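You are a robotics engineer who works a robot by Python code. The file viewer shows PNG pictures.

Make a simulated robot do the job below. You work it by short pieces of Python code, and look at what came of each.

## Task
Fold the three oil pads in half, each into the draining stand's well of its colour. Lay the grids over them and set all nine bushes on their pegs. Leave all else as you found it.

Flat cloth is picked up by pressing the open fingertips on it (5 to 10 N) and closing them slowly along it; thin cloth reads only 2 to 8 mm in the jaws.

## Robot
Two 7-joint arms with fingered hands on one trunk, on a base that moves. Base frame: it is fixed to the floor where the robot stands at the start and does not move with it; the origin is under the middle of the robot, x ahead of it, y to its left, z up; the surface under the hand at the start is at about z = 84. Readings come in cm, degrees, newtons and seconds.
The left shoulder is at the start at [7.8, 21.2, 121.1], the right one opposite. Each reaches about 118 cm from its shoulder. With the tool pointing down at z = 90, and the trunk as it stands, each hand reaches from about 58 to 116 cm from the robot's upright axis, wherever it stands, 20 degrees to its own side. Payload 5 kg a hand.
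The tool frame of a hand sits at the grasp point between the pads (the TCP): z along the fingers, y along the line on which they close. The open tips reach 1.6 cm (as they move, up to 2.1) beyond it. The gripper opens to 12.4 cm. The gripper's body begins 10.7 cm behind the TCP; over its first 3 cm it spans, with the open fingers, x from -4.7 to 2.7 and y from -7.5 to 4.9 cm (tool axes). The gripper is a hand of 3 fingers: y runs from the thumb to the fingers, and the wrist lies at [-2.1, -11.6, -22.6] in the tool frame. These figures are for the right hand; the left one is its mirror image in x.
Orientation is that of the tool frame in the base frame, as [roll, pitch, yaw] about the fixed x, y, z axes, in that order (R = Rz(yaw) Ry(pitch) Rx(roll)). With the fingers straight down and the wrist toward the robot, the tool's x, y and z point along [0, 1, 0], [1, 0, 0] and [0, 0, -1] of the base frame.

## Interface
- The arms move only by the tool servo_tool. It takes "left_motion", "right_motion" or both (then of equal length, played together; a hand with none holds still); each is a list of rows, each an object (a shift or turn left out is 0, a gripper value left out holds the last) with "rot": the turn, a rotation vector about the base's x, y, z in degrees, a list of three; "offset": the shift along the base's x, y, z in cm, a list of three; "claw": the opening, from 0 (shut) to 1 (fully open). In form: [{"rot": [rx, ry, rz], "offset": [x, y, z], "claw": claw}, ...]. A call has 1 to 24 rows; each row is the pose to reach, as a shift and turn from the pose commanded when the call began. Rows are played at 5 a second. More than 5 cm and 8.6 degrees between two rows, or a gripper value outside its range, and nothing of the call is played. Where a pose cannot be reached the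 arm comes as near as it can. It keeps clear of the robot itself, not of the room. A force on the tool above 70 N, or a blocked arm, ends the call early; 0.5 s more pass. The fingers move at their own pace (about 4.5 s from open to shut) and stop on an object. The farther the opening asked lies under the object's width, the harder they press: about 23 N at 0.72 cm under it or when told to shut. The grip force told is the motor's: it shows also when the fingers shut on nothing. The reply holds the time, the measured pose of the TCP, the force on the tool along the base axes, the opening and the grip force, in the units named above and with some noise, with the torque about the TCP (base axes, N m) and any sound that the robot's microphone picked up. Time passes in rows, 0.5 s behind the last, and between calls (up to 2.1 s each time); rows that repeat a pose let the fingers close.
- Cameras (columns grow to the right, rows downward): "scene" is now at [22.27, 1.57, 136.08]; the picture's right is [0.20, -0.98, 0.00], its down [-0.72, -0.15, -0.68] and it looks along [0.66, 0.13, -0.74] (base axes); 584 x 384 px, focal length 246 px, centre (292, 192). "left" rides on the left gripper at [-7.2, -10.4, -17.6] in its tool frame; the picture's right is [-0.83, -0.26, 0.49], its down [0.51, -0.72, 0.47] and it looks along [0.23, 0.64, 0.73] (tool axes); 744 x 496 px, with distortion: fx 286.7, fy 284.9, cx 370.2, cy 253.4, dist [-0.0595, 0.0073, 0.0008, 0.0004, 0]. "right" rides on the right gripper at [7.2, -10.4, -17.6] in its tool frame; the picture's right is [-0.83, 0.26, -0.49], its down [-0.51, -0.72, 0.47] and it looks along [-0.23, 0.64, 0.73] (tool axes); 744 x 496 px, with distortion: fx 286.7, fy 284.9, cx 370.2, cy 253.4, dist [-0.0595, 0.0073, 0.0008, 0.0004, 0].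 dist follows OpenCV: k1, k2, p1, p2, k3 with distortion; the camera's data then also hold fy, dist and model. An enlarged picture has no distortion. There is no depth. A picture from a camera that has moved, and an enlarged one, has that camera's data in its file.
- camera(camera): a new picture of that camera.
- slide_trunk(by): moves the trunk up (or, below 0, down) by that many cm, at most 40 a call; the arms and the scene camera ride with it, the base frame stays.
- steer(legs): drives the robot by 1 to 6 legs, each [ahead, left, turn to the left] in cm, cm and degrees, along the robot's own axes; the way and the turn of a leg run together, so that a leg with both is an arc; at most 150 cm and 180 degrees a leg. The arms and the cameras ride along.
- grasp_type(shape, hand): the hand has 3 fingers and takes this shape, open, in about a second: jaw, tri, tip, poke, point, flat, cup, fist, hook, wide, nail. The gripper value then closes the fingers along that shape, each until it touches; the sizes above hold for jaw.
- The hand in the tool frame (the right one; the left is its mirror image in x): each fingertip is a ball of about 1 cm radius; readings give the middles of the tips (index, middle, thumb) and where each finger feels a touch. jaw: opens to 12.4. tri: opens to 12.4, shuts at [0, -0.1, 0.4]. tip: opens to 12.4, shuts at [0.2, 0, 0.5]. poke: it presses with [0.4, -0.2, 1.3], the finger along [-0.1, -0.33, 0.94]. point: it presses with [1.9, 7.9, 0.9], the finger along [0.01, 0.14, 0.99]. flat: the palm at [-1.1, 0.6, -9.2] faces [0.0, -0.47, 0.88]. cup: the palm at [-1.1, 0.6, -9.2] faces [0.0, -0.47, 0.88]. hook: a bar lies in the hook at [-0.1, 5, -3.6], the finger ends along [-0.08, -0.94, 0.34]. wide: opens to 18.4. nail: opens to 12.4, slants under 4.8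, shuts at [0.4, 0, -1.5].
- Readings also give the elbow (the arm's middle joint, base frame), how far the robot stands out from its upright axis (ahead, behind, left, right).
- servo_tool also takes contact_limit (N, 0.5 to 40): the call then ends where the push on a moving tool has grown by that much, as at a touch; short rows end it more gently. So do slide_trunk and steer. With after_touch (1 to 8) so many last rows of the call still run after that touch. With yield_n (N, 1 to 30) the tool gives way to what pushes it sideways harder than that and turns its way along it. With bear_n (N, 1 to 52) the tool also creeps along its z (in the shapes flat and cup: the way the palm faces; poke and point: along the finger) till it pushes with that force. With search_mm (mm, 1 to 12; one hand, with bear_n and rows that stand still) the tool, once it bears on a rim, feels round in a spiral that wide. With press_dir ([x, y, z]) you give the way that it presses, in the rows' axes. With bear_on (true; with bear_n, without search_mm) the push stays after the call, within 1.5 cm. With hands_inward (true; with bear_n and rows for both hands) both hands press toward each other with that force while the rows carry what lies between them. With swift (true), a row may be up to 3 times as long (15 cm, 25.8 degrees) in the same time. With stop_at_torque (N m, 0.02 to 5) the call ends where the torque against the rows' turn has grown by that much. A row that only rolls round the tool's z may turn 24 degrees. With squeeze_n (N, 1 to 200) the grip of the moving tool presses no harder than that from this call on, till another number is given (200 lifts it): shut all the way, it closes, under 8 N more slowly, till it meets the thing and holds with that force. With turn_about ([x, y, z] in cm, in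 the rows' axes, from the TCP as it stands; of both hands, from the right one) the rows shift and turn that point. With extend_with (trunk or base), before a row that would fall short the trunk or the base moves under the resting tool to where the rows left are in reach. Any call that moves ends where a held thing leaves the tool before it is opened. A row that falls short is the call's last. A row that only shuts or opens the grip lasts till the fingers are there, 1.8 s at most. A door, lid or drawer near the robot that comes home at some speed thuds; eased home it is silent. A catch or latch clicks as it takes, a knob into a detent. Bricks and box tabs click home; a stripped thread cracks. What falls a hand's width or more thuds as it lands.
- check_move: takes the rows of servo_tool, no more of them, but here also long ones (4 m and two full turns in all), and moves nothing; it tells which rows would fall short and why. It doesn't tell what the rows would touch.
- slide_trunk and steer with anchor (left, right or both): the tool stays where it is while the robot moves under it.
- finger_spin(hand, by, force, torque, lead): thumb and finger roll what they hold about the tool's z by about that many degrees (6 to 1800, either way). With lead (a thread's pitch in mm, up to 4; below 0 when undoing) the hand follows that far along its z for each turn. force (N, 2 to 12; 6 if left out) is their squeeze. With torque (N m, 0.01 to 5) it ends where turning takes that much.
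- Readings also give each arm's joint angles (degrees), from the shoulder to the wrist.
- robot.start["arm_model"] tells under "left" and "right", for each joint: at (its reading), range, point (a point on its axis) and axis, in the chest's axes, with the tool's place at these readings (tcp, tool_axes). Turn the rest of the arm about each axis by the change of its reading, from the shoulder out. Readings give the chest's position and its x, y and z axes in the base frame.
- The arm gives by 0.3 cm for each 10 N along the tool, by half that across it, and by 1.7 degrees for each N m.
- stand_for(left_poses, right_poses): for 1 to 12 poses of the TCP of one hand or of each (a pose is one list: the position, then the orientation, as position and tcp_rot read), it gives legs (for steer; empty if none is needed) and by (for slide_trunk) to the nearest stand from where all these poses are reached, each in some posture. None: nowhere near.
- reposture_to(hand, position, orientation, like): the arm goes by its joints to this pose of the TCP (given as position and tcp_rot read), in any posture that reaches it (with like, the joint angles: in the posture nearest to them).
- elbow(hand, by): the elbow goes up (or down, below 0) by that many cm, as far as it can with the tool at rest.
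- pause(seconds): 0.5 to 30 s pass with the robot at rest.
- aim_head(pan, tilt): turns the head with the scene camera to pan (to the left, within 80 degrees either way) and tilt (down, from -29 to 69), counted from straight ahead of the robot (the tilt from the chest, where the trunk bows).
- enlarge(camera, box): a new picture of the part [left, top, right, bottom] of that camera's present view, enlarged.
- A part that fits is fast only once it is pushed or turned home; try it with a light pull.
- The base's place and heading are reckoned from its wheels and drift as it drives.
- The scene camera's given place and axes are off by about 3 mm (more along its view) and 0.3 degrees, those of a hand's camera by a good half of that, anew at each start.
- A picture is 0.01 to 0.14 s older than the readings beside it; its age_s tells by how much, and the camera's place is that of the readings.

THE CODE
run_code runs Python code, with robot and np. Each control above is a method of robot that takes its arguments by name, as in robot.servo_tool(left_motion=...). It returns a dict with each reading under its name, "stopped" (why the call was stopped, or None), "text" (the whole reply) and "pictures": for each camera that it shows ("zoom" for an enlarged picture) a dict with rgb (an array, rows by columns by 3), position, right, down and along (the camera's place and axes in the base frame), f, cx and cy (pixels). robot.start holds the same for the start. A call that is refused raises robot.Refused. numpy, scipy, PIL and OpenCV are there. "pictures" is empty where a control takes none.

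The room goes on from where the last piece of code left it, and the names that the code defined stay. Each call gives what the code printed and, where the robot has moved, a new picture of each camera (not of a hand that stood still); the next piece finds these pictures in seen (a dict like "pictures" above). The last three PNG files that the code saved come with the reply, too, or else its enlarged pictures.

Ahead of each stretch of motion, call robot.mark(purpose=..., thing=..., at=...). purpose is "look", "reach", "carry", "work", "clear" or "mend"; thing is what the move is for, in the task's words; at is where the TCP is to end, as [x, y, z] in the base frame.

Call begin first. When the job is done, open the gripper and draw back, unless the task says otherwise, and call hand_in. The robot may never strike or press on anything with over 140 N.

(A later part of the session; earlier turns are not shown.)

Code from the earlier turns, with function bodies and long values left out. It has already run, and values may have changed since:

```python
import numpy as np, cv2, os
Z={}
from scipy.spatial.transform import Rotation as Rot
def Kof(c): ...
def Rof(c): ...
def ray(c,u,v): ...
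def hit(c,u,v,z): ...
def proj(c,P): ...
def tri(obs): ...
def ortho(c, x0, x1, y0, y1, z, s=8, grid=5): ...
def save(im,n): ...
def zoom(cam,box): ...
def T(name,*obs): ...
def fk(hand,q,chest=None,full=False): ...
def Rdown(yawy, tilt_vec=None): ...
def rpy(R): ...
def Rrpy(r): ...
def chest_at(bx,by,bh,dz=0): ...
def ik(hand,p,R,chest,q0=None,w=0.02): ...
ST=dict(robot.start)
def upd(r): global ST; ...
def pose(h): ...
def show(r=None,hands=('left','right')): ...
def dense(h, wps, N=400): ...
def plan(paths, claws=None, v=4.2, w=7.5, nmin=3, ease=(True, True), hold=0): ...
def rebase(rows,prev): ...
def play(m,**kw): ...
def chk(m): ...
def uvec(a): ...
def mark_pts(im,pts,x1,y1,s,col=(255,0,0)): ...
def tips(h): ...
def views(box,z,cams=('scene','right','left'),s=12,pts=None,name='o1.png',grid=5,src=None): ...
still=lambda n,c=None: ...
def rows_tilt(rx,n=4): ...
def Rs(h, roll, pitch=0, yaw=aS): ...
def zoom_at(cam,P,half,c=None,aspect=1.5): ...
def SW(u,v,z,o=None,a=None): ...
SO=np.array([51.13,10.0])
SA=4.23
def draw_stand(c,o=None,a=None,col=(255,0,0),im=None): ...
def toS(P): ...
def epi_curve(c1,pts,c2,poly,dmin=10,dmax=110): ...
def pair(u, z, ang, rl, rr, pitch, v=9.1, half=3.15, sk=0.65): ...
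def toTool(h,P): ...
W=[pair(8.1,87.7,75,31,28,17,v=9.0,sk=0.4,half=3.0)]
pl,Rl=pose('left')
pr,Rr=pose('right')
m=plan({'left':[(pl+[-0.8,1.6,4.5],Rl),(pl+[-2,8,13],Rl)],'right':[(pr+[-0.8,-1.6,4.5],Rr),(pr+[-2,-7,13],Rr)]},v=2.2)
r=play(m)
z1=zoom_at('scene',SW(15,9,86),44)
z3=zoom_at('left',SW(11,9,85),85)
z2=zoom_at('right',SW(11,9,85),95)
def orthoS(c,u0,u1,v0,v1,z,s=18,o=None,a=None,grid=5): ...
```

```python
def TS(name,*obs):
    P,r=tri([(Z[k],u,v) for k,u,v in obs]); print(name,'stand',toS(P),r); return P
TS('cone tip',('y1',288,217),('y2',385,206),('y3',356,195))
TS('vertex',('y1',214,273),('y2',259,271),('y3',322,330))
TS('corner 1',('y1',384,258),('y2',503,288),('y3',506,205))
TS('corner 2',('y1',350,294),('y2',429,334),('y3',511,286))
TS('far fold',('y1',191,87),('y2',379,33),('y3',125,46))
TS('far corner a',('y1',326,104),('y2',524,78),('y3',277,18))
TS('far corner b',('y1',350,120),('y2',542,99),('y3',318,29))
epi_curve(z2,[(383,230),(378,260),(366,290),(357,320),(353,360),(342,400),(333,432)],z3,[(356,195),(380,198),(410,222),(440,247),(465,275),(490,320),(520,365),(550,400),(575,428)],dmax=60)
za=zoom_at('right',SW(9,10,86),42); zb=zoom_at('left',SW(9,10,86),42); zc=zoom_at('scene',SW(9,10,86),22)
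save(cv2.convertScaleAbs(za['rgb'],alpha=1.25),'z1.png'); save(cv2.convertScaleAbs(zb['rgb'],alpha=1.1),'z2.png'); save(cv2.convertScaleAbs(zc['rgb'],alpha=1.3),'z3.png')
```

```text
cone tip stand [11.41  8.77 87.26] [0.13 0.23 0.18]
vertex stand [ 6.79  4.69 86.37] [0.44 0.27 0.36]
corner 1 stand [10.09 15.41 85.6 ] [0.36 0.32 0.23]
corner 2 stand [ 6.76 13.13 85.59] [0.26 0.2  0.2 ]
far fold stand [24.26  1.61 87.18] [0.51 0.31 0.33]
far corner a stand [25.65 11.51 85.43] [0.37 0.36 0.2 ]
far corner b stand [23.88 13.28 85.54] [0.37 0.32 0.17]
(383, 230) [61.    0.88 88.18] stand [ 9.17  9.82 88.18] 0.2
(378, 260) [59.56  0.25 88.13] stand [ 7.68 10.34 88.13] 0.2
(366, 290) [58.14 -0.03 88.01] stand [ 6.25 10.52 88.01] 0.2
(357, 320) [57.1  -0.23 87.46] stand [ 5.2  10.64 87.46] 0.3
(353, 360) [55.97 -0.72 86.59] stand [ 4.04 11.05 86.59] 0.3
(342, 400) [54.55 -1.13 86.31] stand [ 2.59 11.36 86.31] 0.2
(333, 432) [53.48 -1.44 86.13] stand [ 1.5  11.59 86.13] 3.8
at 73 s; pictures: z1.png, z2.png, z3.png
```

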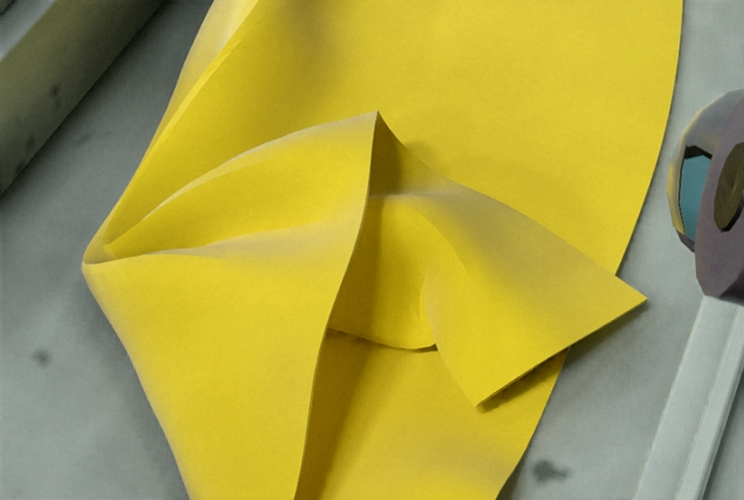

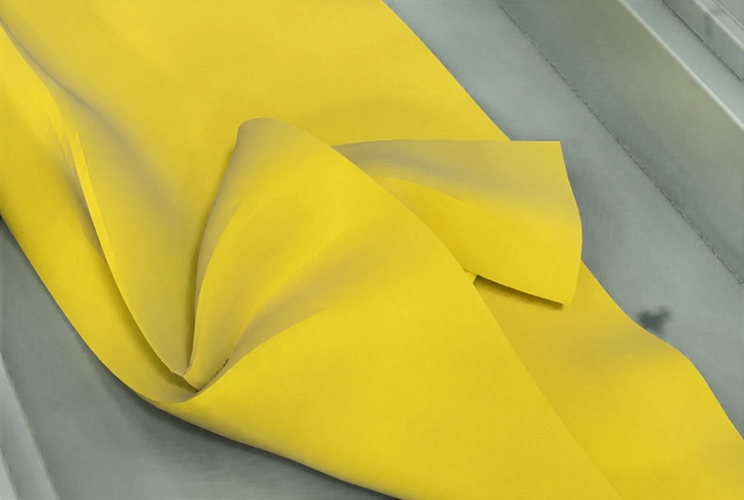

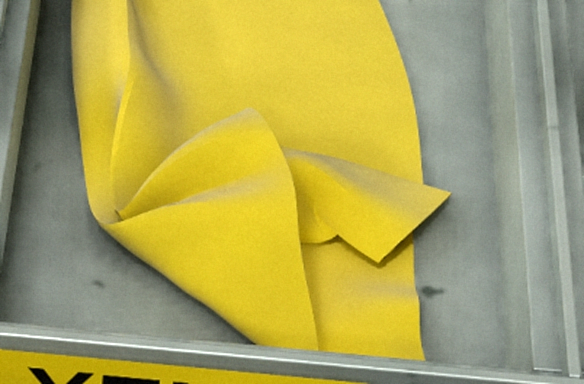

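```python
pt=SW(17,9.3,88.0)
m=plan({'left':[(SW(13,5,98),Rdown(SA-55)),(SW(17,9.3,92),Rdown(SA-90)),(pt,Rdown(SA-90))],
        'right':[(SW(9,25,103),Rot.from_euler('z',35,degrees=True).as_matrix()@Rs('right',15,8)),(SW(14,27,103),Rdown(SA+75)),(SW(15,27,103),Rdown(SA+90))]},v=3.0,w=7,claws={'left':0.17,'right':0.5})
chk(m)
robot.mark(purpose='mend',thing='yellow oil pad',at=SW(17,9.3,86).tolist())
r=play(m); show(r)
r=upd(robot.servo_tool(left_motion=[{'offset':[0,0,-0.3*i]} for i in range(1,11)],contact_limit=2)); show(r,['left'])
print(ST['left_fingertips'])
```

```text
20 rows: every row is in reach
left fingertips at the last pose, as now bent (base frame): [[68.2, -0.9, 87.5], [70.7, -0.7, 87.5], [68.6, 4.8, 87.7]]
right fingertips at the last pose, as now bent (base frame): [[67.1, -13.0, 102.6], [69.4, -12.8, 102.6], [68.4, -18.8, 102.8]]
left p [68.82, 1.9, 87.95] r [179.8, 0.4, 4.2] F [-0.1, 0.4, -0.5] T [-0.1, 0.0, 0.01] w 2.17 g 0.0 q [90.6, 28.6, -57.0, 82.9, 87.2, -75.6, -42.2]
right p [68.16, -15.75, 103.1] r [-179.9, 0.1, -175.7] F [-0.1, 0.2, 0.0] T [-0.02, -0.03, 0.01] w 6.02 g 0.0 q [111.7, 42.7, -72.2, 82.7, 113.0, -80.3, -55.5]
base [-10.11, 0.1, -0.1] t 77.1
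  > left joints allow a turn about the tool's z of: [130.0, -150.0]
  > right joints allow a turn about the tool's z of: [220.0, -120.0]
STOPPED: stopped in row 9 (left hand): the force on the tool changed by as much as was asked; the commanded pose now lies on the row's line, as far along as the tool got
left p [68.81, 1.91, 86.08] r [179.8, 0.4, 4.2] F [0.2, 0.6, 0.9] T [-0.08, 0.04, -0.02] w 2.2 g 0.0 q [89.3, 28.4, -57.1, 82.3, 86.5, -74.7, -43.2]
base [-10.11, 0.1, -0.1] t 79.3
  > left joints allow a turn about the tool's z of: [130.0, -150.0]
  > stopped in row 9 (left hand): the force on the tool changed by as much as was asked; the commanded pose now lies on the row's line, as far along as the tool got
[[-0.82, 1.98, 0.53], [1.64, 1.94, 0.49], [-0.03, -2.13, 0.28]]
at 79 s; pictures: scene, right, left
```

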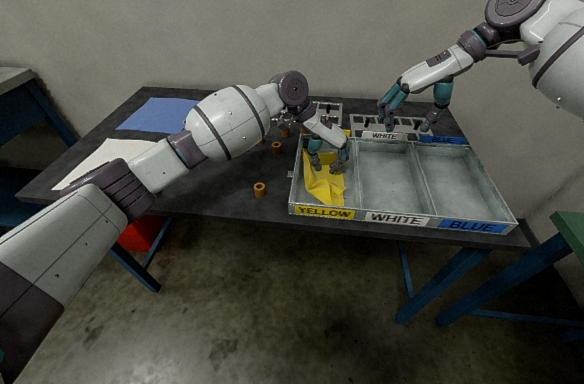

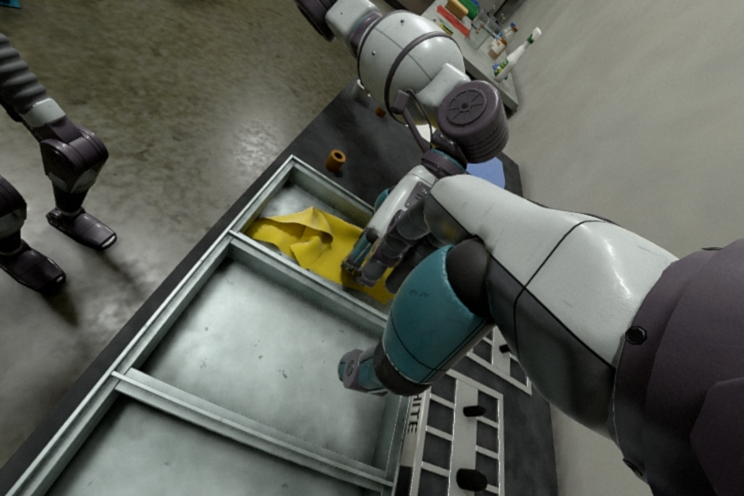

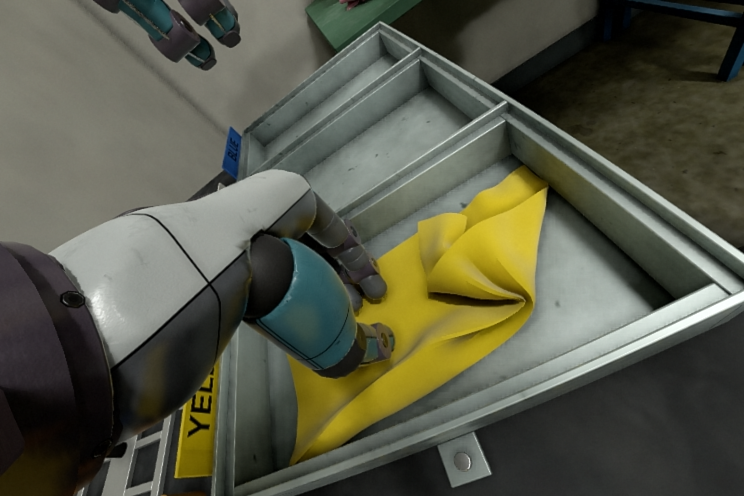

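```python
d=2.0*uvec(SA)+0.7*uvec(SA-90)
robot.mark(purpose='mend',thing='yellow oil pad',at=(pose('left')[0]+d).tolist())
r=upd(robot.servo_tool(left_motion=[{'offset':(d*f).tolist()} for f in (0.05,0.25,0.5,0.75,0.95,1)],bear_n=2.5)); show(r,['left'])
z3=zoom_at('left',SW(9,9,85),110); z2=zoom_at('right',SW(9,9,85),50); z1=zoom_at('scene',SW(15,9,86),44)
save(cv2.convertScaleAbs(z2['rgb'],alpha=1.15),'z2.png');save(z3['rgb'],'z3.png')
save(np.hstack([orthoS(c,-2,31,-2,20,84.8) for c in (z1,robot.camera(camera='left')['pictures']['left'])]),'o1.png')
```

```text
left p [70.85, 1.39, 86.08] r [179.9, 0.4, 4.2] F [-0.5, 0.1, 1.6] T [-0.01, 0.0, 0.01] w 2.24 g 0.1 q [90.5, 26.2, -57.0, 77.9, 86.6, -75.2, -45.3]
base [-10.11, 0.1, -0.1] t 81.0
  > left joints allow a turn about the tool's z of: [130.0, -140.0]
at 81 s; pictures: scene, left, z2.png, z3.png, o1.png
```

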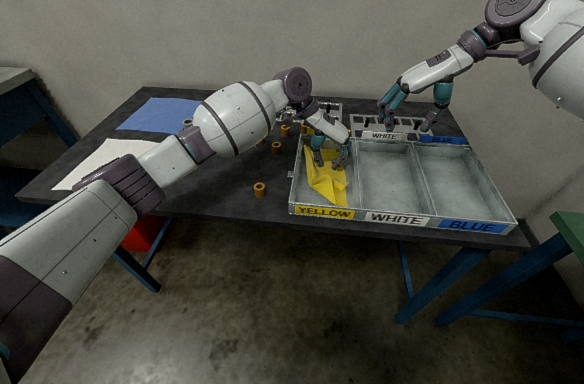

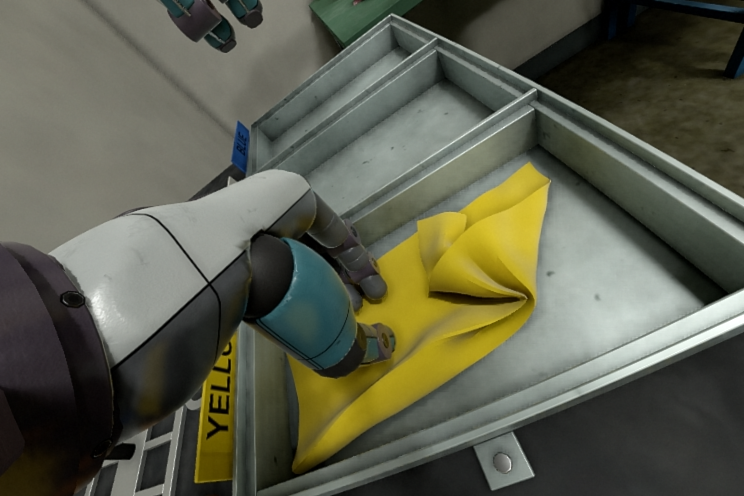

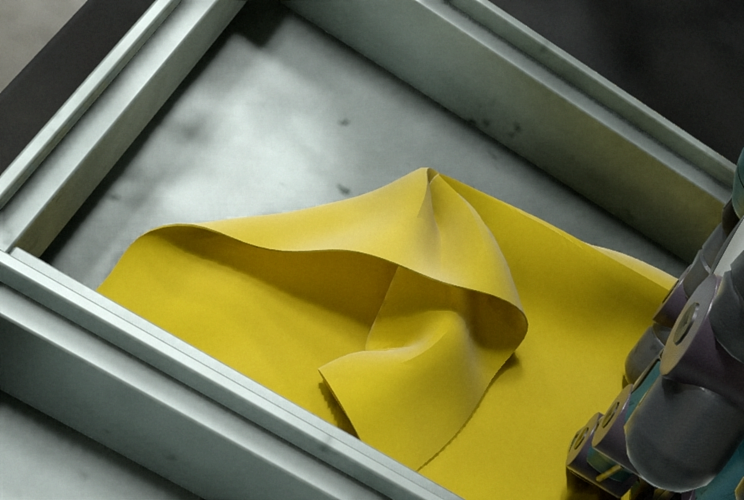

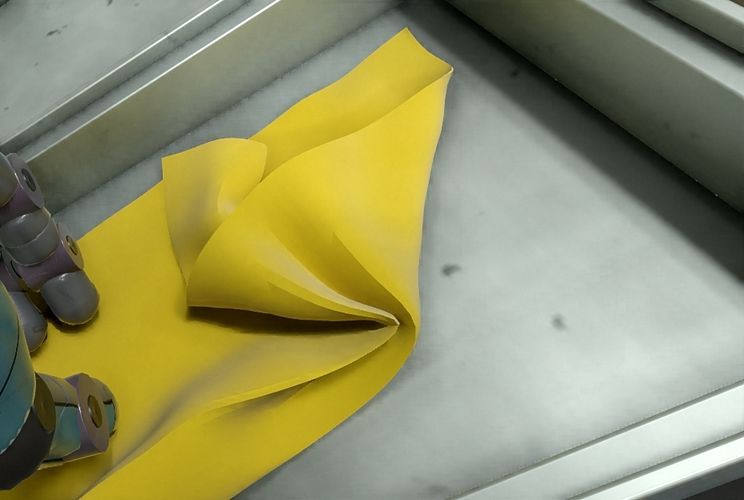

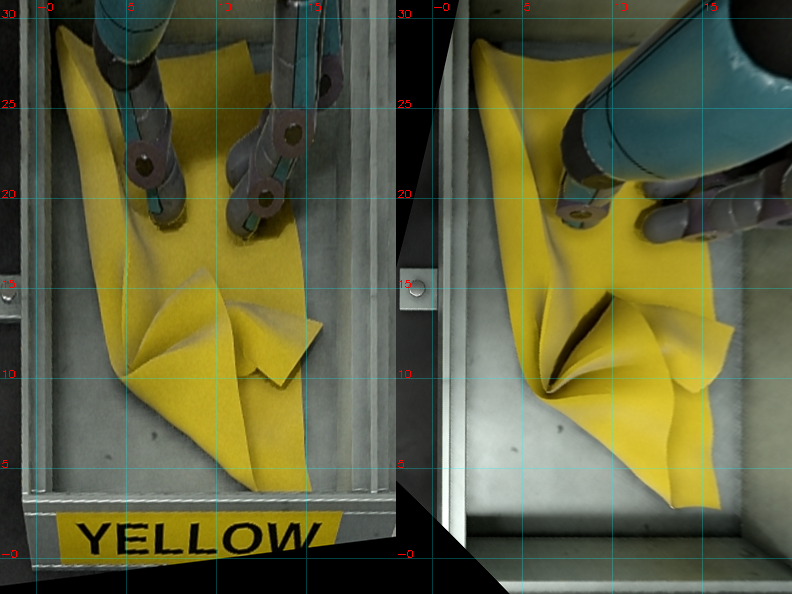

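```python
m=plan({'left':[(SW(18.5,9.9,86.4),None),(SW(15,9.6,86.4),None),(SW(10,8.6,86.45),None)]},v=1.0)
robot.mark(purpose='mend',thing='yellow oil pad',at=SW(10,8.6,86.45).tolist())
r=play(m); show(r,['left'])
def look_well(u=9,v=9):
    z3=zoom_at('left',SW(u,v,85),120); z2=zoom_at('right',SW(u,v,85),50); z1=zoom_at('scene',SW(15,v,86),44)
    save(cv2.convertScaleAbs(z2['rgb'],alpha=1.15),'z2.png');save(z3['rgb'],'z3.png'); save(cv2.convertScaleAbs(z1['rgb'],alpha=1.2),'z1.png')
    Z['y1'],Z['y2'],Z['y3']=z1,z2,z3
look_well()
```

```text
left p [61.8, 2.18, 86.37] r [179.8, 0.2, 4.3] F [-0.4, 0.2, -0.1] T [-0.05, -0.07, 0.04] w 2.06 g 0.0 q [85.6, 33.9, -56.9, 95.9, 84.6, -73.4, -35.6]
base [-10.11, 0.1, -0.1] t 83.8
  > left joints allow a turn about the tool's z of: [110.0, -180.0]
at 84 s; pictures: scene, left, z2.png, z3.png, z1.png
```

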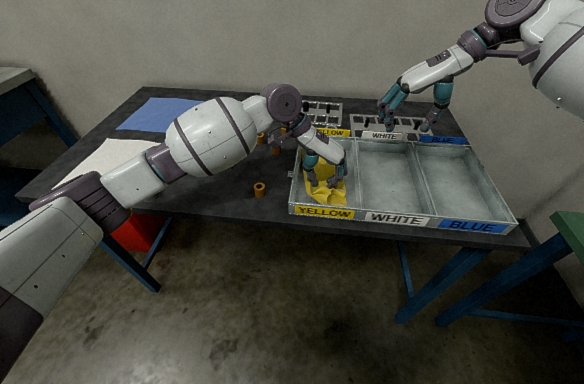

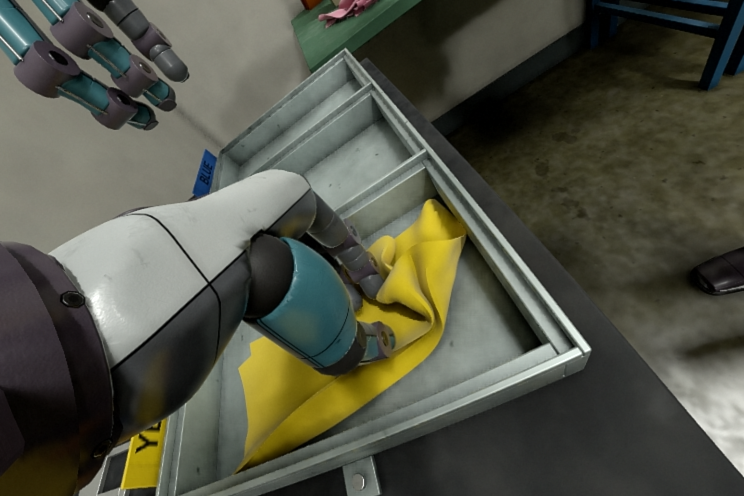

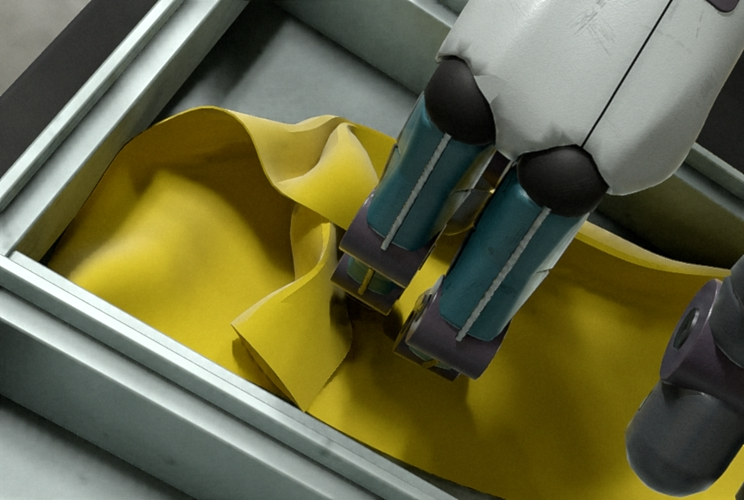

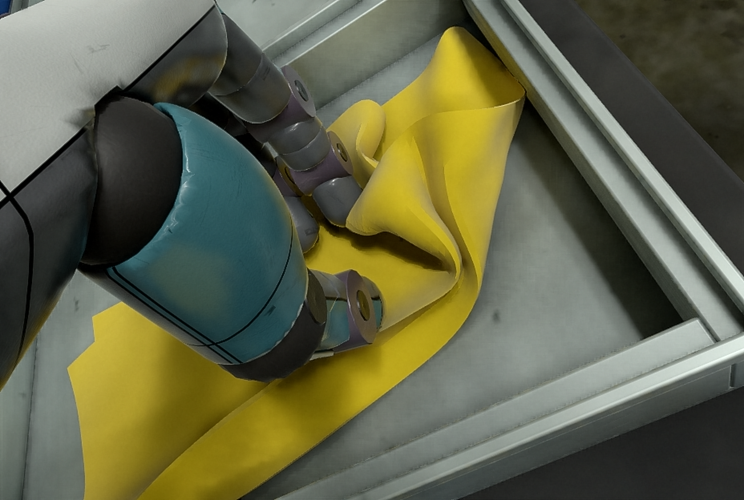

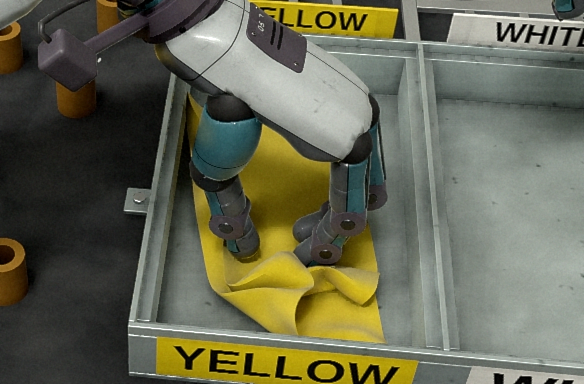

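```python
m=plan({'right':[(SW(20,17,98),Rdown(SA+90)),(SW(20,9.8,92),Rdown(SA+90)),(SW(20,9.6,87.2),Rdown(SA+90))]},v=3.0,w=7,claws={'right':0.17})
chk(m)
robot.mark(purpose='mend',thing='yellow oil pad',at=SW(20,9.6,86).tolist())
r=play(m); show(r)
r=upd(robot.servo_tool(right_motion=[{'offset':[0,0,-0.3*i]} for i in range(1,8)],contact_limit=2)); show(r,['right'])
d=3.0*uvec(SA)
r=upd(robot.servo_tool(right_motion=[{'offset':(d*f).tolist()} for f in (0,0.05,0.2,0.4,0.6,0.8,0.95,1)],bear_n=4)); show(r)
look_well()
```

```text
12 rows: every row is in reach
right fingertips at the last pose, as now bent (base frame): [[70.6, 5.8, 86.7], [72.9, 6.1, 86.7], [72.1, -2.3, 86.9]]
left p [61.8, 2.17, 86.38] r [179.8, 0.3, 4.3] F [0.2, 0.1, 0.1] T [-0.01, 0.03, -0.01] w 2.06 g 0.1 q [85.6, 33.9, -56.9, 95.8, 84.7, -73.4, -35.6]
right p [71.8, 1.94, 87.17] r [-180.0, 0.0, -175.9] F [-0.4, -0.3, 0.1] T [0.06, -0.07, -0.03] w 2.24 g 0.1 q [103.9, 24.9, -77.6, 71.5, 104.5, -67.6, -54.9]
base [-10.11, 0.1, -0.1] t 86.5
  > right joints allow a turn about the tool's z of: [80.0, -120.0]
STOPPED: stopped in row 6 (right hand): the force on the tool changed by as much as was asked; the commanded pose now lies on the row's line, as far along as the tool got
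right p [71.81, 1.91, 86.0] r [-180.0, 0.0, -175.9] F [-0.2, 0.0, 0.5] T [-0.01, -0.03, -0.01] w 2.34 g 0.0 q [102.9, 24.7, -77.4, 71.1, 104.0, -67.3, -55.6]
base [-10.11, 0.1, -0.1] t 88.3
  > right joints allow a turn about the tool's z of: [80.0, -120.0]
  > stopped in row 6 (right hand): the force on the tool changed by as much as was asked; the commanded pose now lies on the row's line, as far along as the tool got
left p [61.76, 2.17, 86.41] r [179.8, 0.2, 4.2] F [0.0, 0.2, -0.1] T [-0.05, -0.01, 0.01] w 2.06 g 0.0 q [85.6, 33.9, -56.9, 95.8, 84.7, -73.4, -35.6]
right p [74.7, 2.13, 85.87] r [179.9, 0.0, -175.9] F [-1.1, -0.4, 4.3] T [0.04, -0.02, -0.01] w 1.89 g 0.2 q [103.2, 21.2, -76.3, 63.6, 104.5, -69.2, -59.5]
base [-10.11, 0.1, -0.1] t 90.3
  > right joints allow a turn about the tool's z of: [80.0, -60.0]
at 90 s; pictures: scene, right, z2.png, z3.png, z1.png
```

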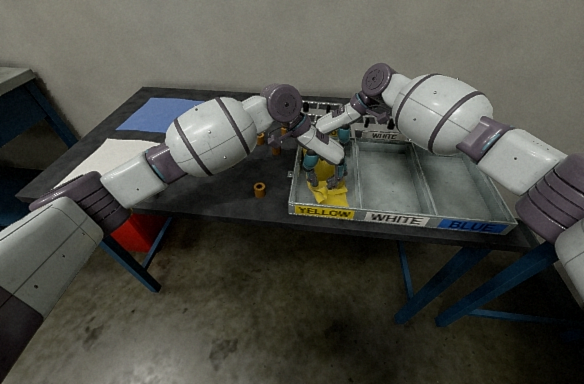

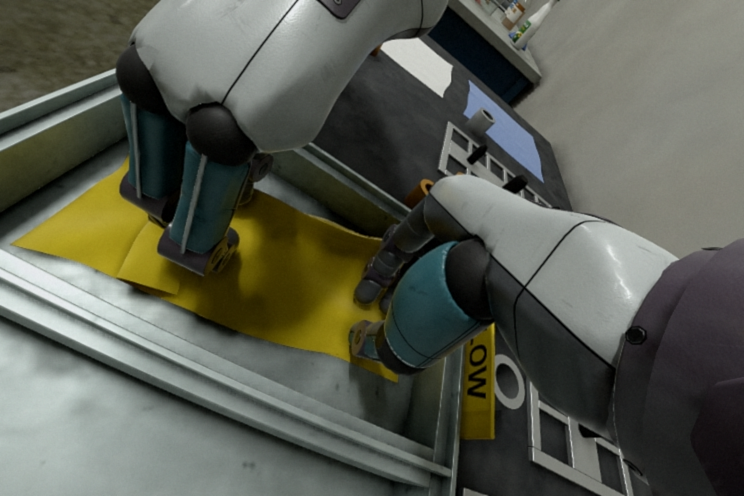

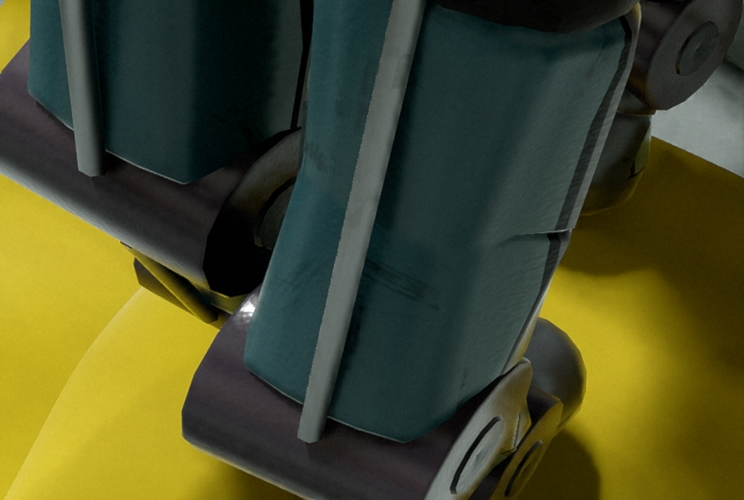

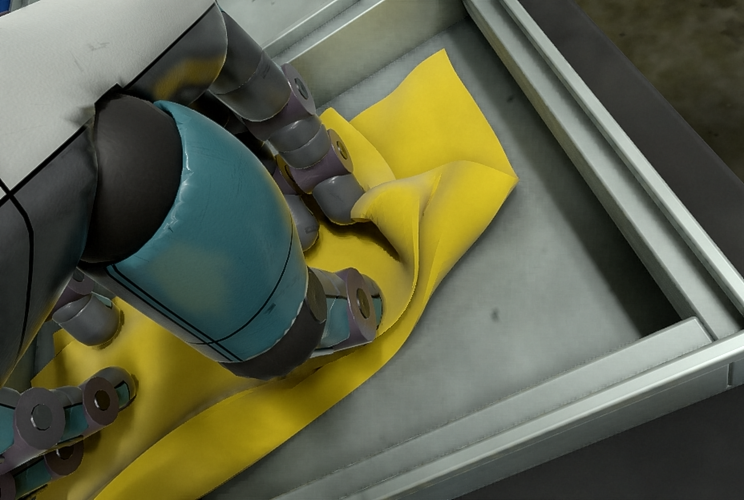

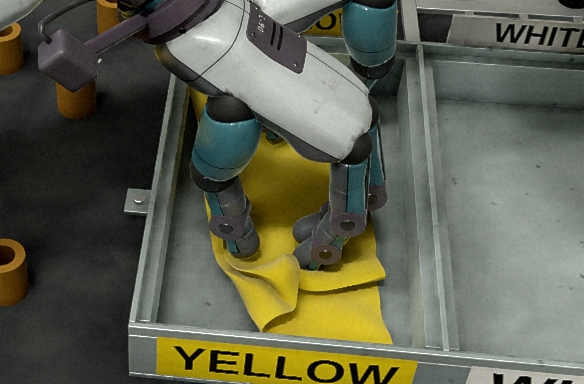

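```python
m=plan({'left':[(SW(4.6,6.7,86.5),None)]},v=1.0)
robot.mark(purpose='mend',thing='yellow oil pad',at=SW(4.6,6.7,86.5).tolist())
r=play(m,contact_limit=5); show(r)
look_well(7,9)
save(cv2.convertScaleAbs(zoom_at('right',SW(7,9,85),110)['rgb'],alpha=1.3),'z2.png')
```

```text
left p [56.17, 3.67, 86.52] r [179.8, 0.2, 4.2] F [0.2, 0.1, -0.3] T [-0.05, 0.02, 0.01] w 2.06 g 0.0 q [82.3, 38.9, -56.0, 105.6, 83.7, -72.7, -31.2]
right p [74.71, 2.13, 85.9] r [-179.9, 0.1, -175.9] F [-1.0, -0.2, 5.2] T [-0.03, -0.05, -0.02] w 1.71 g 0.2 q [103.3, 21.3, -76.3, 63.7, 104.4, -69.2, -59.4]
base [-10.11, 0.1, -0.1] t 93.3
  > left joints allow a turn about the tool's z of: [160.0, -110.0]
at 93 s; pictures: scene, left, z3.png, z1.png, z2.png
```

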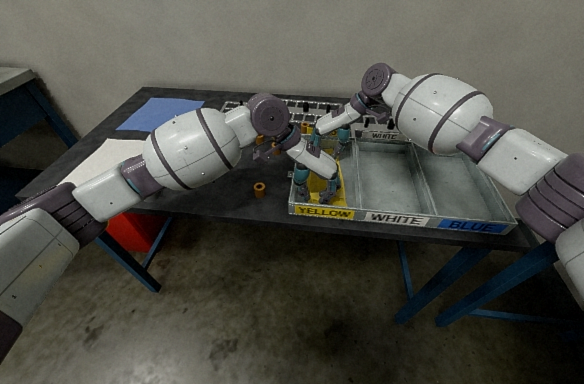

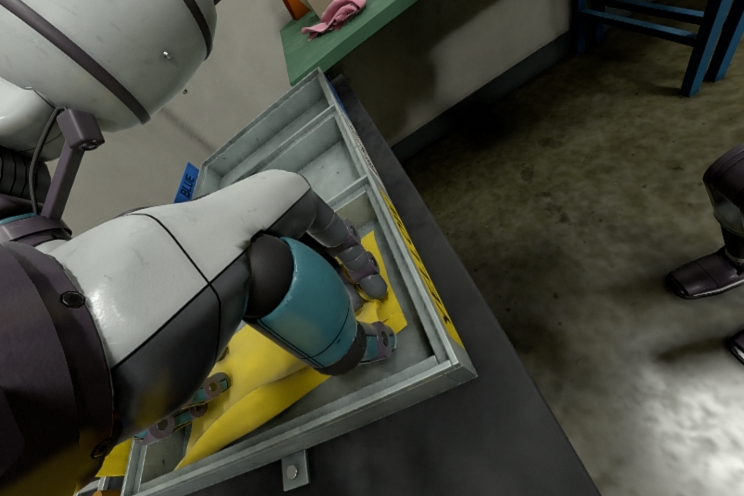

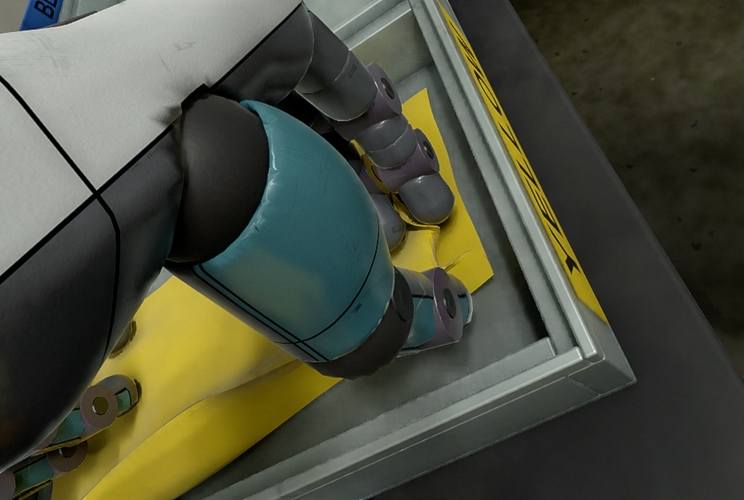

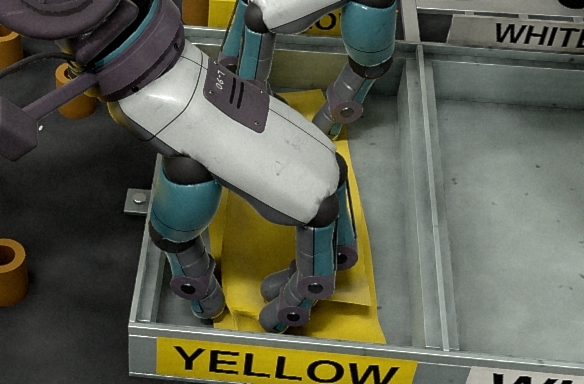

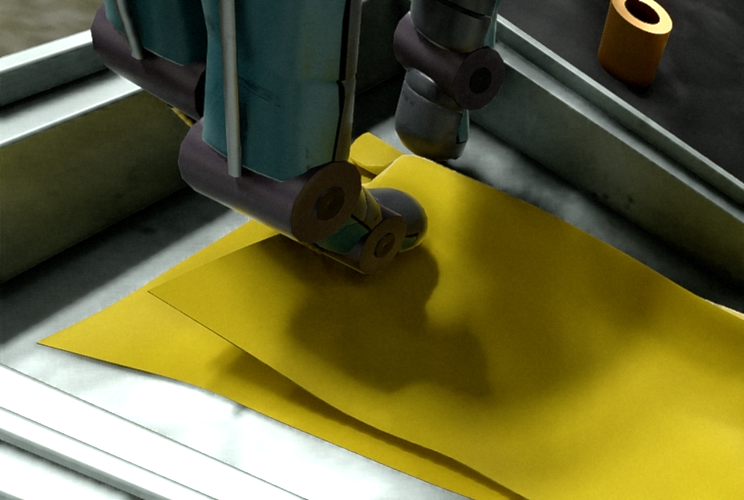

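```python
m=plan({'left':[(SW(4.8,6.7,91),None),(SW(7,-1,99),None)]},v=2.5)
robot.mark(purpose='clear',thing='yellow oil pad',at=SW(7,-1,99).tolist())
r=play(m); show(r)
z3=zoom_at('left',SW(13,9,85),95); z1=zoom_at('scene',SW(15,9,86),44); z2=zoom_at('right',SW(9,9,85),120)
save(cv2.convertScaleAbs(z2['rgb'],alpha=1.15),'z2.png');save(z3['rgb'],'z3.png')
save(np.hstack([orthoS(c,-2,31,-2,20,84.6) for c in (z1,z2,z3)]),'o1.png')
```

```text
left p [58.09, 11.5, 99.06] r [179.7, 0.3, 4.3] F [0.0, 0.2, -0.7] T [-0.09, 0.01, 0.01] w 2.06 g 0.0 q [89.6, 44.2, -49.2, 104.8, 94.6, -81.9, -33.0]
right p [74.71, 2.12, 85.9] r [-179.9, 0.1, -175.9] F [-0.9, -0.1, 4.8] T [-0.03, -0.06, -0.02] w 1.71 g 0.8 q [103.2, 21.2, -76.4, 63.6, 104.4, -69.2, -59.4]
base [-10.11, 0.1, -0.1] t 95.6
  > left joints allow a turn about the tool's z of: [150.0, -210.0]
at 96 s; pictures: scene, left, z2.png, z3.png, o1.png
```

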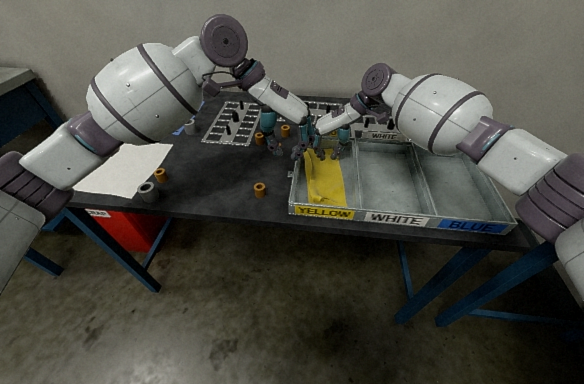

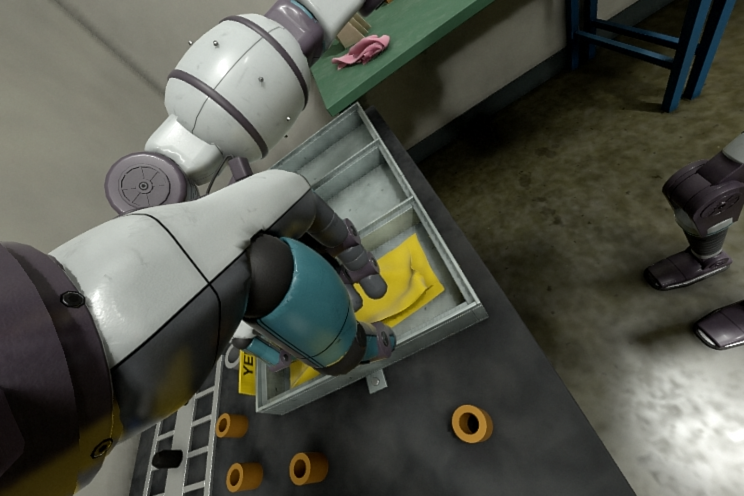

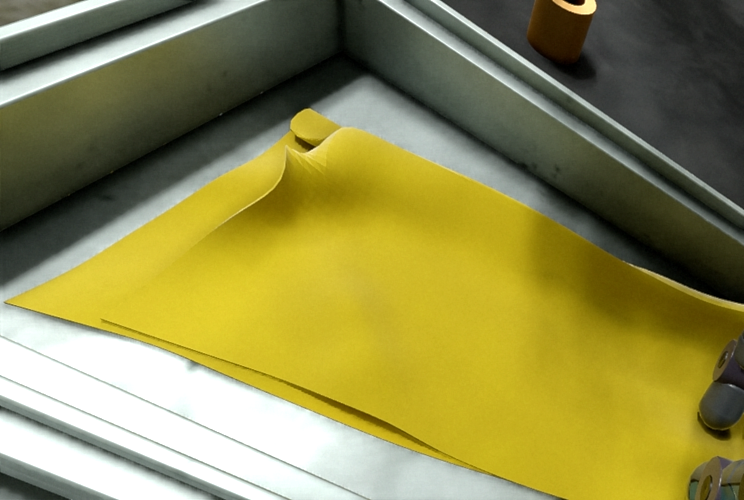

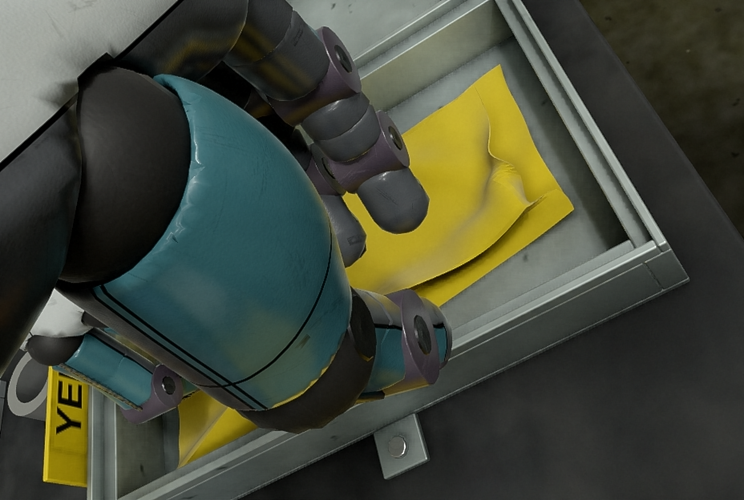

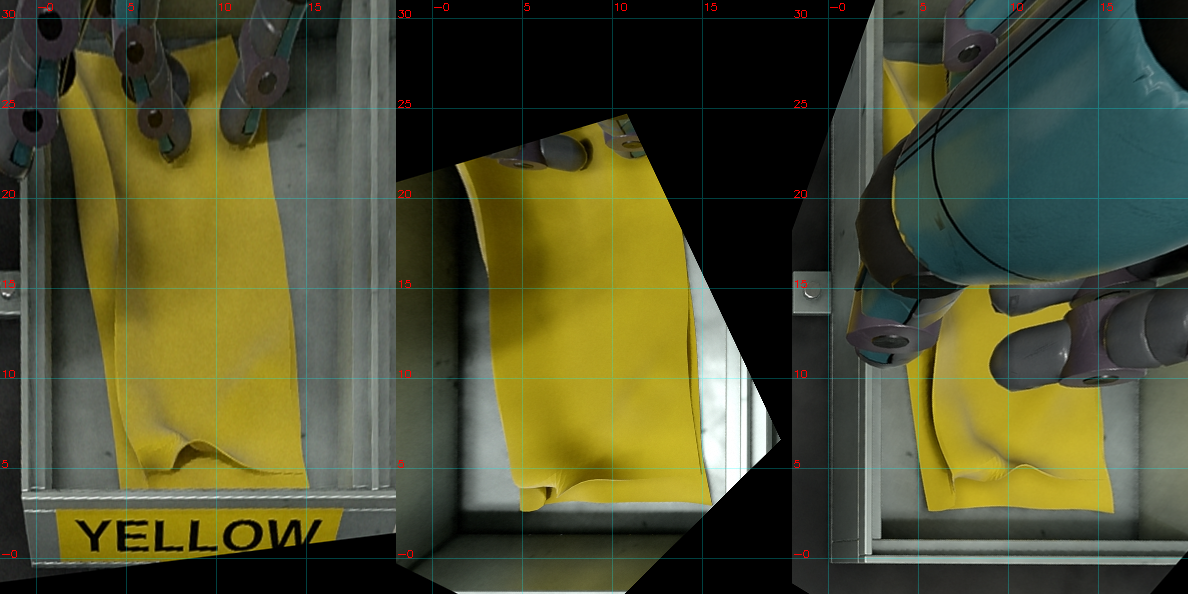

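```python
aW=3.2; cW=np.array([59.45,67.2,0])
walk=np.array([2,40,0.])
pLw=cW-8.5*uvec(aW)-walk; pRw=cW+8.5*uvec(aW)-walk
m=plan({'left':[([56,16,99.5],Rdown(aW-90)),(pLw+[0,0,98],Rdown(aW-90))],'right':[(pose('right')[0]+[-0.5,0.5,8],Rdown(aW+90)),(pRw+[0,0,98],Rdown(aW+90))]},v=3.4,claws={'left':(0.17,0.49,0.3,0.9),'right':(0.17,0.49,0.3,0.9)})
chk(m)
robot.mark(purpose='reach',thing='white oil pad',at=(pRw+walk+[0,0,98]).tolist())
r=play(m); show(r)
YW=dict(s=zoom_at('scene',SW(15,9,86),44))
save(cv2.convertScaleAbs(YW['s']['rgb'],alpha=1.2),'z1.png')
r=upd(robot.steer(legs=[[2,40,0]])); show(r)
```

```text
13 rows: every row is in reach
left fingertips at the last pose, as now bent (base frame): [[48.2, 24.7, 97.4], [50.7, 24.8, 97.4], [48.9, 28.8, 97.5]]
right fingertips at the last pose, as now bent (base frame): [[65.1, 29.3, 97.5], [67.4, 29.6, 97.4], [66.0, 25.9, 97.5]]
left p [48.95, 26.73, 97.94] r [-179.9, -0.1, 3.1] F [0.1, 0.0, -0.2] T [-0.02, 0.01, -0.01] w 5.92 g 0.1 q [79.2, 66.1, -42.2, 115.1, 106.1, -78.9, -44.5]
right p [65.94, 27.66, 97.89] r [-179.9, -0.1, -176.3] F [-0.2, -0.2, 0.2] T [0.03, -0.04, -0.01] w 5.81 g 0.3 q [111.9, 3.8, -78.7, 67.5, 99.2, -65.8, -34.6]
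base [-10.11, 0.1, -0.1] t 98.7
  > left joints allow a turn about the tool's z of: [110.0, -190.0]
  > right joints allow a turn about the tool's z of: [70.0, -60.0]
left p [50.32, 67.58, 97.89] r [-179.9, 0.0, 3.7] F [0.0, 0.0, -0.1] T [-0.02, 0.0, -0.01] w 5.92 g 0.2 q [79.3, 66.0, -42.2, 115.1, 106.1, -79.0, -44.6]
right p [67.35, 68.67, 97.81] r [-179.9, -0.1, -176.2] F [-0.5, -0.3, -0.1] T [0.07, -0.08, -0.04] w 5.81 g 0.0 q [111.9, 3.9, -78.8, 67.7, 98.9, -65.6, -34.0]
base [-8.38, 40.1, 0.4] t 103.1
at 103 s; pictures: scene, right, left, z1.png
```

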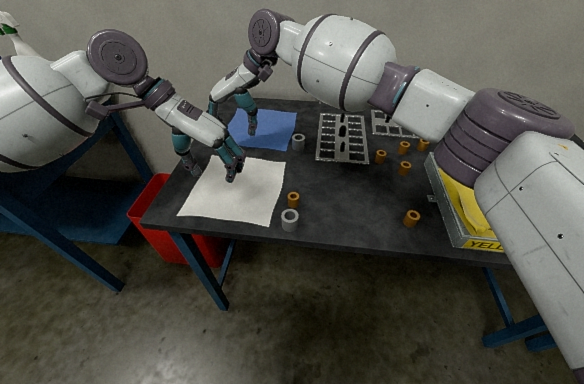

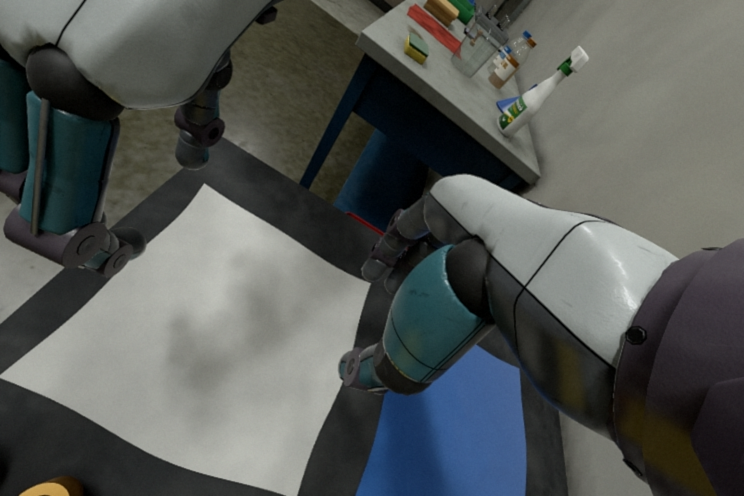

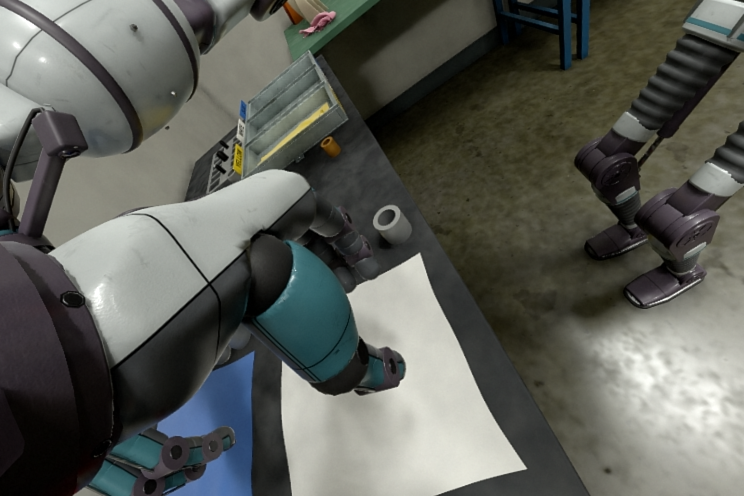

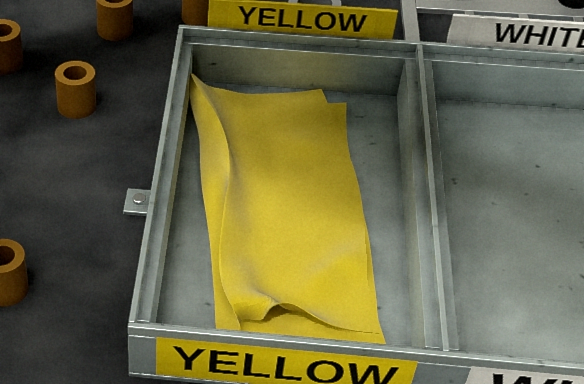

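```python
views((42,78,50,86),84.15,pts=np.vstack([tips('left'),tips('right')]),s=13)
def pad_edges(c,box,z,col,s=20):
    im=ortho(c,*box,z,s=s,grid=0).astype(float)
    if col=='white': mk=(im.min(2)>85)&(im.max(2)-im.min(2)<40)
    else: mk=(im[...,2]>im[...,0]*1.45)&(im[...,2]>im[...,1]*1.2)&(im[...,2]>45)
    from scipy import ndimage as ni
    mk=ni.binary_opening(mk,iterations=2); lab,n=ni.label(mk); k=np.argmax(np.bincount(lab.ravel())[1:])+1; mk=lab==k
    return mk
box=(42,78,50,86)
for cam in ('scene','right','left'):
    mk=pad_edges(seen[cam],box,84.15,'white'); o=[]
    for x in (49,51,54,60,65,68,70):
        row=np.where(mk[int((box[1]-x)*20)])[0]
        if len(row): o.append((x,round(box[3]-row.min()/20,2),round(box[3]-(row.max()+1)/20,2)))
    print(cam,o)
    col=np.where(mk[:,int((box[3]-67)*20)])[0]; print('   x range',box[1]-col.min()/20,box[1]-(col.max()+1)/20)
```

```text
scene [(49, np.float64(80.2), np.float64(55.3)), (51, np.float64(80.25), np.float64(55.45)), (54, np.float64(80.45), np.float64(55.45)), (60, np.float64(80.65), np.float64(55.3)), (65, np.float64(80.6), np.float64(55.65)), (68, np.float64(80.95), np.float64(56.05)), (70, np.float64(81.4), np.float64(56.3))]
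   x range 72.95 47.2
right [(49, np.float64(79.85), np.float64(55.3)), (51, np.float64(79.9), np.float64(55.45)), (54, np.float64(80.1), np.float64(55.45)), (60, np.float64(80.15), np.float64(55.15)), (65, np.float64(80.15), np.float64(55.6)), (68, np.float64(80.5), np.float64(56.05)), (70, np.float64(80.95), np.float64(56.25))]
   x range 72.2 47.2
left [(49, np.float64(79.5), np.float64(54.7)), (51, np.float64(79.55), np.float64(54.8)), (54, np.float64(79.7), np.float64(54.85)), (60, np.float64(78.8), np.float64(69.15)), (65, np.float64(78.0), np.float64(67.55)), (68, np.float64(77.5), np.float64(64.8)), (70, np.float64(77.2), np.float64(62.85))]
   x range 72.55 47.2
at 103 s; pictures: o1.png
```

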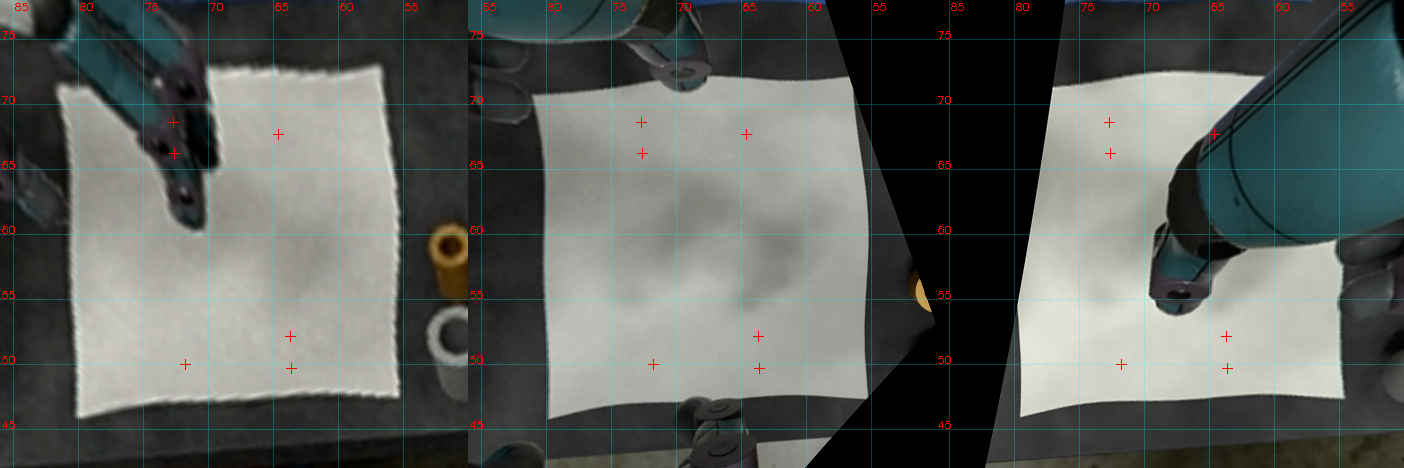

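```python
def Rface(h,a,tilt=0):
    # facing pose; tilt about the fold line (+: top of the hand toward -y)
    return Rot.from_rotvec(np.radians(tilt)*uvec(a)).as_matrix()@Rdown(a-90 if h=='left' else a+90)
def press_level(F=9):
    Z0={h:(np.array(ST[h+'_contact_force']),np.array(ST[h+'_ft_torque'])) for h in ('left','right')}
    r=upd(robot.servo_tool(left_motion=still(7),right_motion=still(7),bear_n=F)); show(r)
    out={}
    for h in ('left','right'):
        Fz=ST[h+'_contact_force'][2]-Z0[h][0][2]; Tx=ST[h+'_ft_torque'][0]-Z0[h][1][0]-0.015*(ST[h+'_contact_force'][1]-Z0[h][0][1]); out[h]=(Fz,Tx)
        print(h,'Fz %.1f Tx %.2f cop y %.1f cm'%(Fz,Tx,100*Tx/max(Fz,1)))
    return out
aW=3.6
m=plan({'left':[([50.6,67.2,86.4],Rface('left',aW,-0.5))],'right':[([68.1,68.3,86.4],Rface('right',aW,1.0))]},v=3.0)
robot.mark(purpose='reach',thing='white oil pad',at=[68.1,68.3,85.6])
r=play(m); show(r)
lv=press_level(9)
```

```text
left p [50.61, 67.23, 86.41] r [179.6, 0.0, 3.7] F [0.1, 0.3, 0.0] T [-0.05, 0.02, 0.0] w 5.92 g 0.0 q [69.9, 64.8, -45.3, 112.5, 100.4, -70.8, -51.3]
right p [68.07, 68.27, 86.44] r [179.0, 0.1, -176.3] F [-0.1, -0.4, 0.1] T [0.06, -0.03, -0.02] w 5.81 g 0.1 q [104.2, 3.8, -81.0, 64.6, 96.2, -59.7, -39.9]
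base [-8.38, 40.11, 0.4] t 104.9
  > left joints allow a turn about the tool's z of: [150.0, -180.0]
  > right joints allow a turn about the tool's z of: [80.0, -50.0]
left p [50.59, 67.12, 85.52] r [180.0, -0.3, 3.8] F [1.1, -0.4, 8.0] T [0.19, -0.03, 0.03] w 5.98 g 0.0 q [69.3, 64.5, -45.6, 112.3, 99.3, -70.3, -51.6]
right p [68.06, 68.25, 85.5] r [179.4, 0.3, -176.3] F [-0.2, -0.7, 8.9] T [-0.2, 0.01, 0.11] w 6.09 g 0.1 q [103.6, 3.4, -81.1, 63.8, 95.7, -59.6, -40.4]
base [-8.38, 40.1, 0.4] t 106.5
  > left_mean force: [0.48, -0.02, 4.48]
  > right_mean force: [0.22, -0.45, 4.85]
  > left joints allow a turn about the tool's z of: [150.0, -190.0]
  > right joints allow a turn about the tool's z of: [80.0, -50.0]
left Fz 8.0 Tx 0.25 cop y 3.1 cm
right Fz 8.8 Tx -0.26 cop y -2.9 cm
at 107 s; pictures: scene, right, left
```

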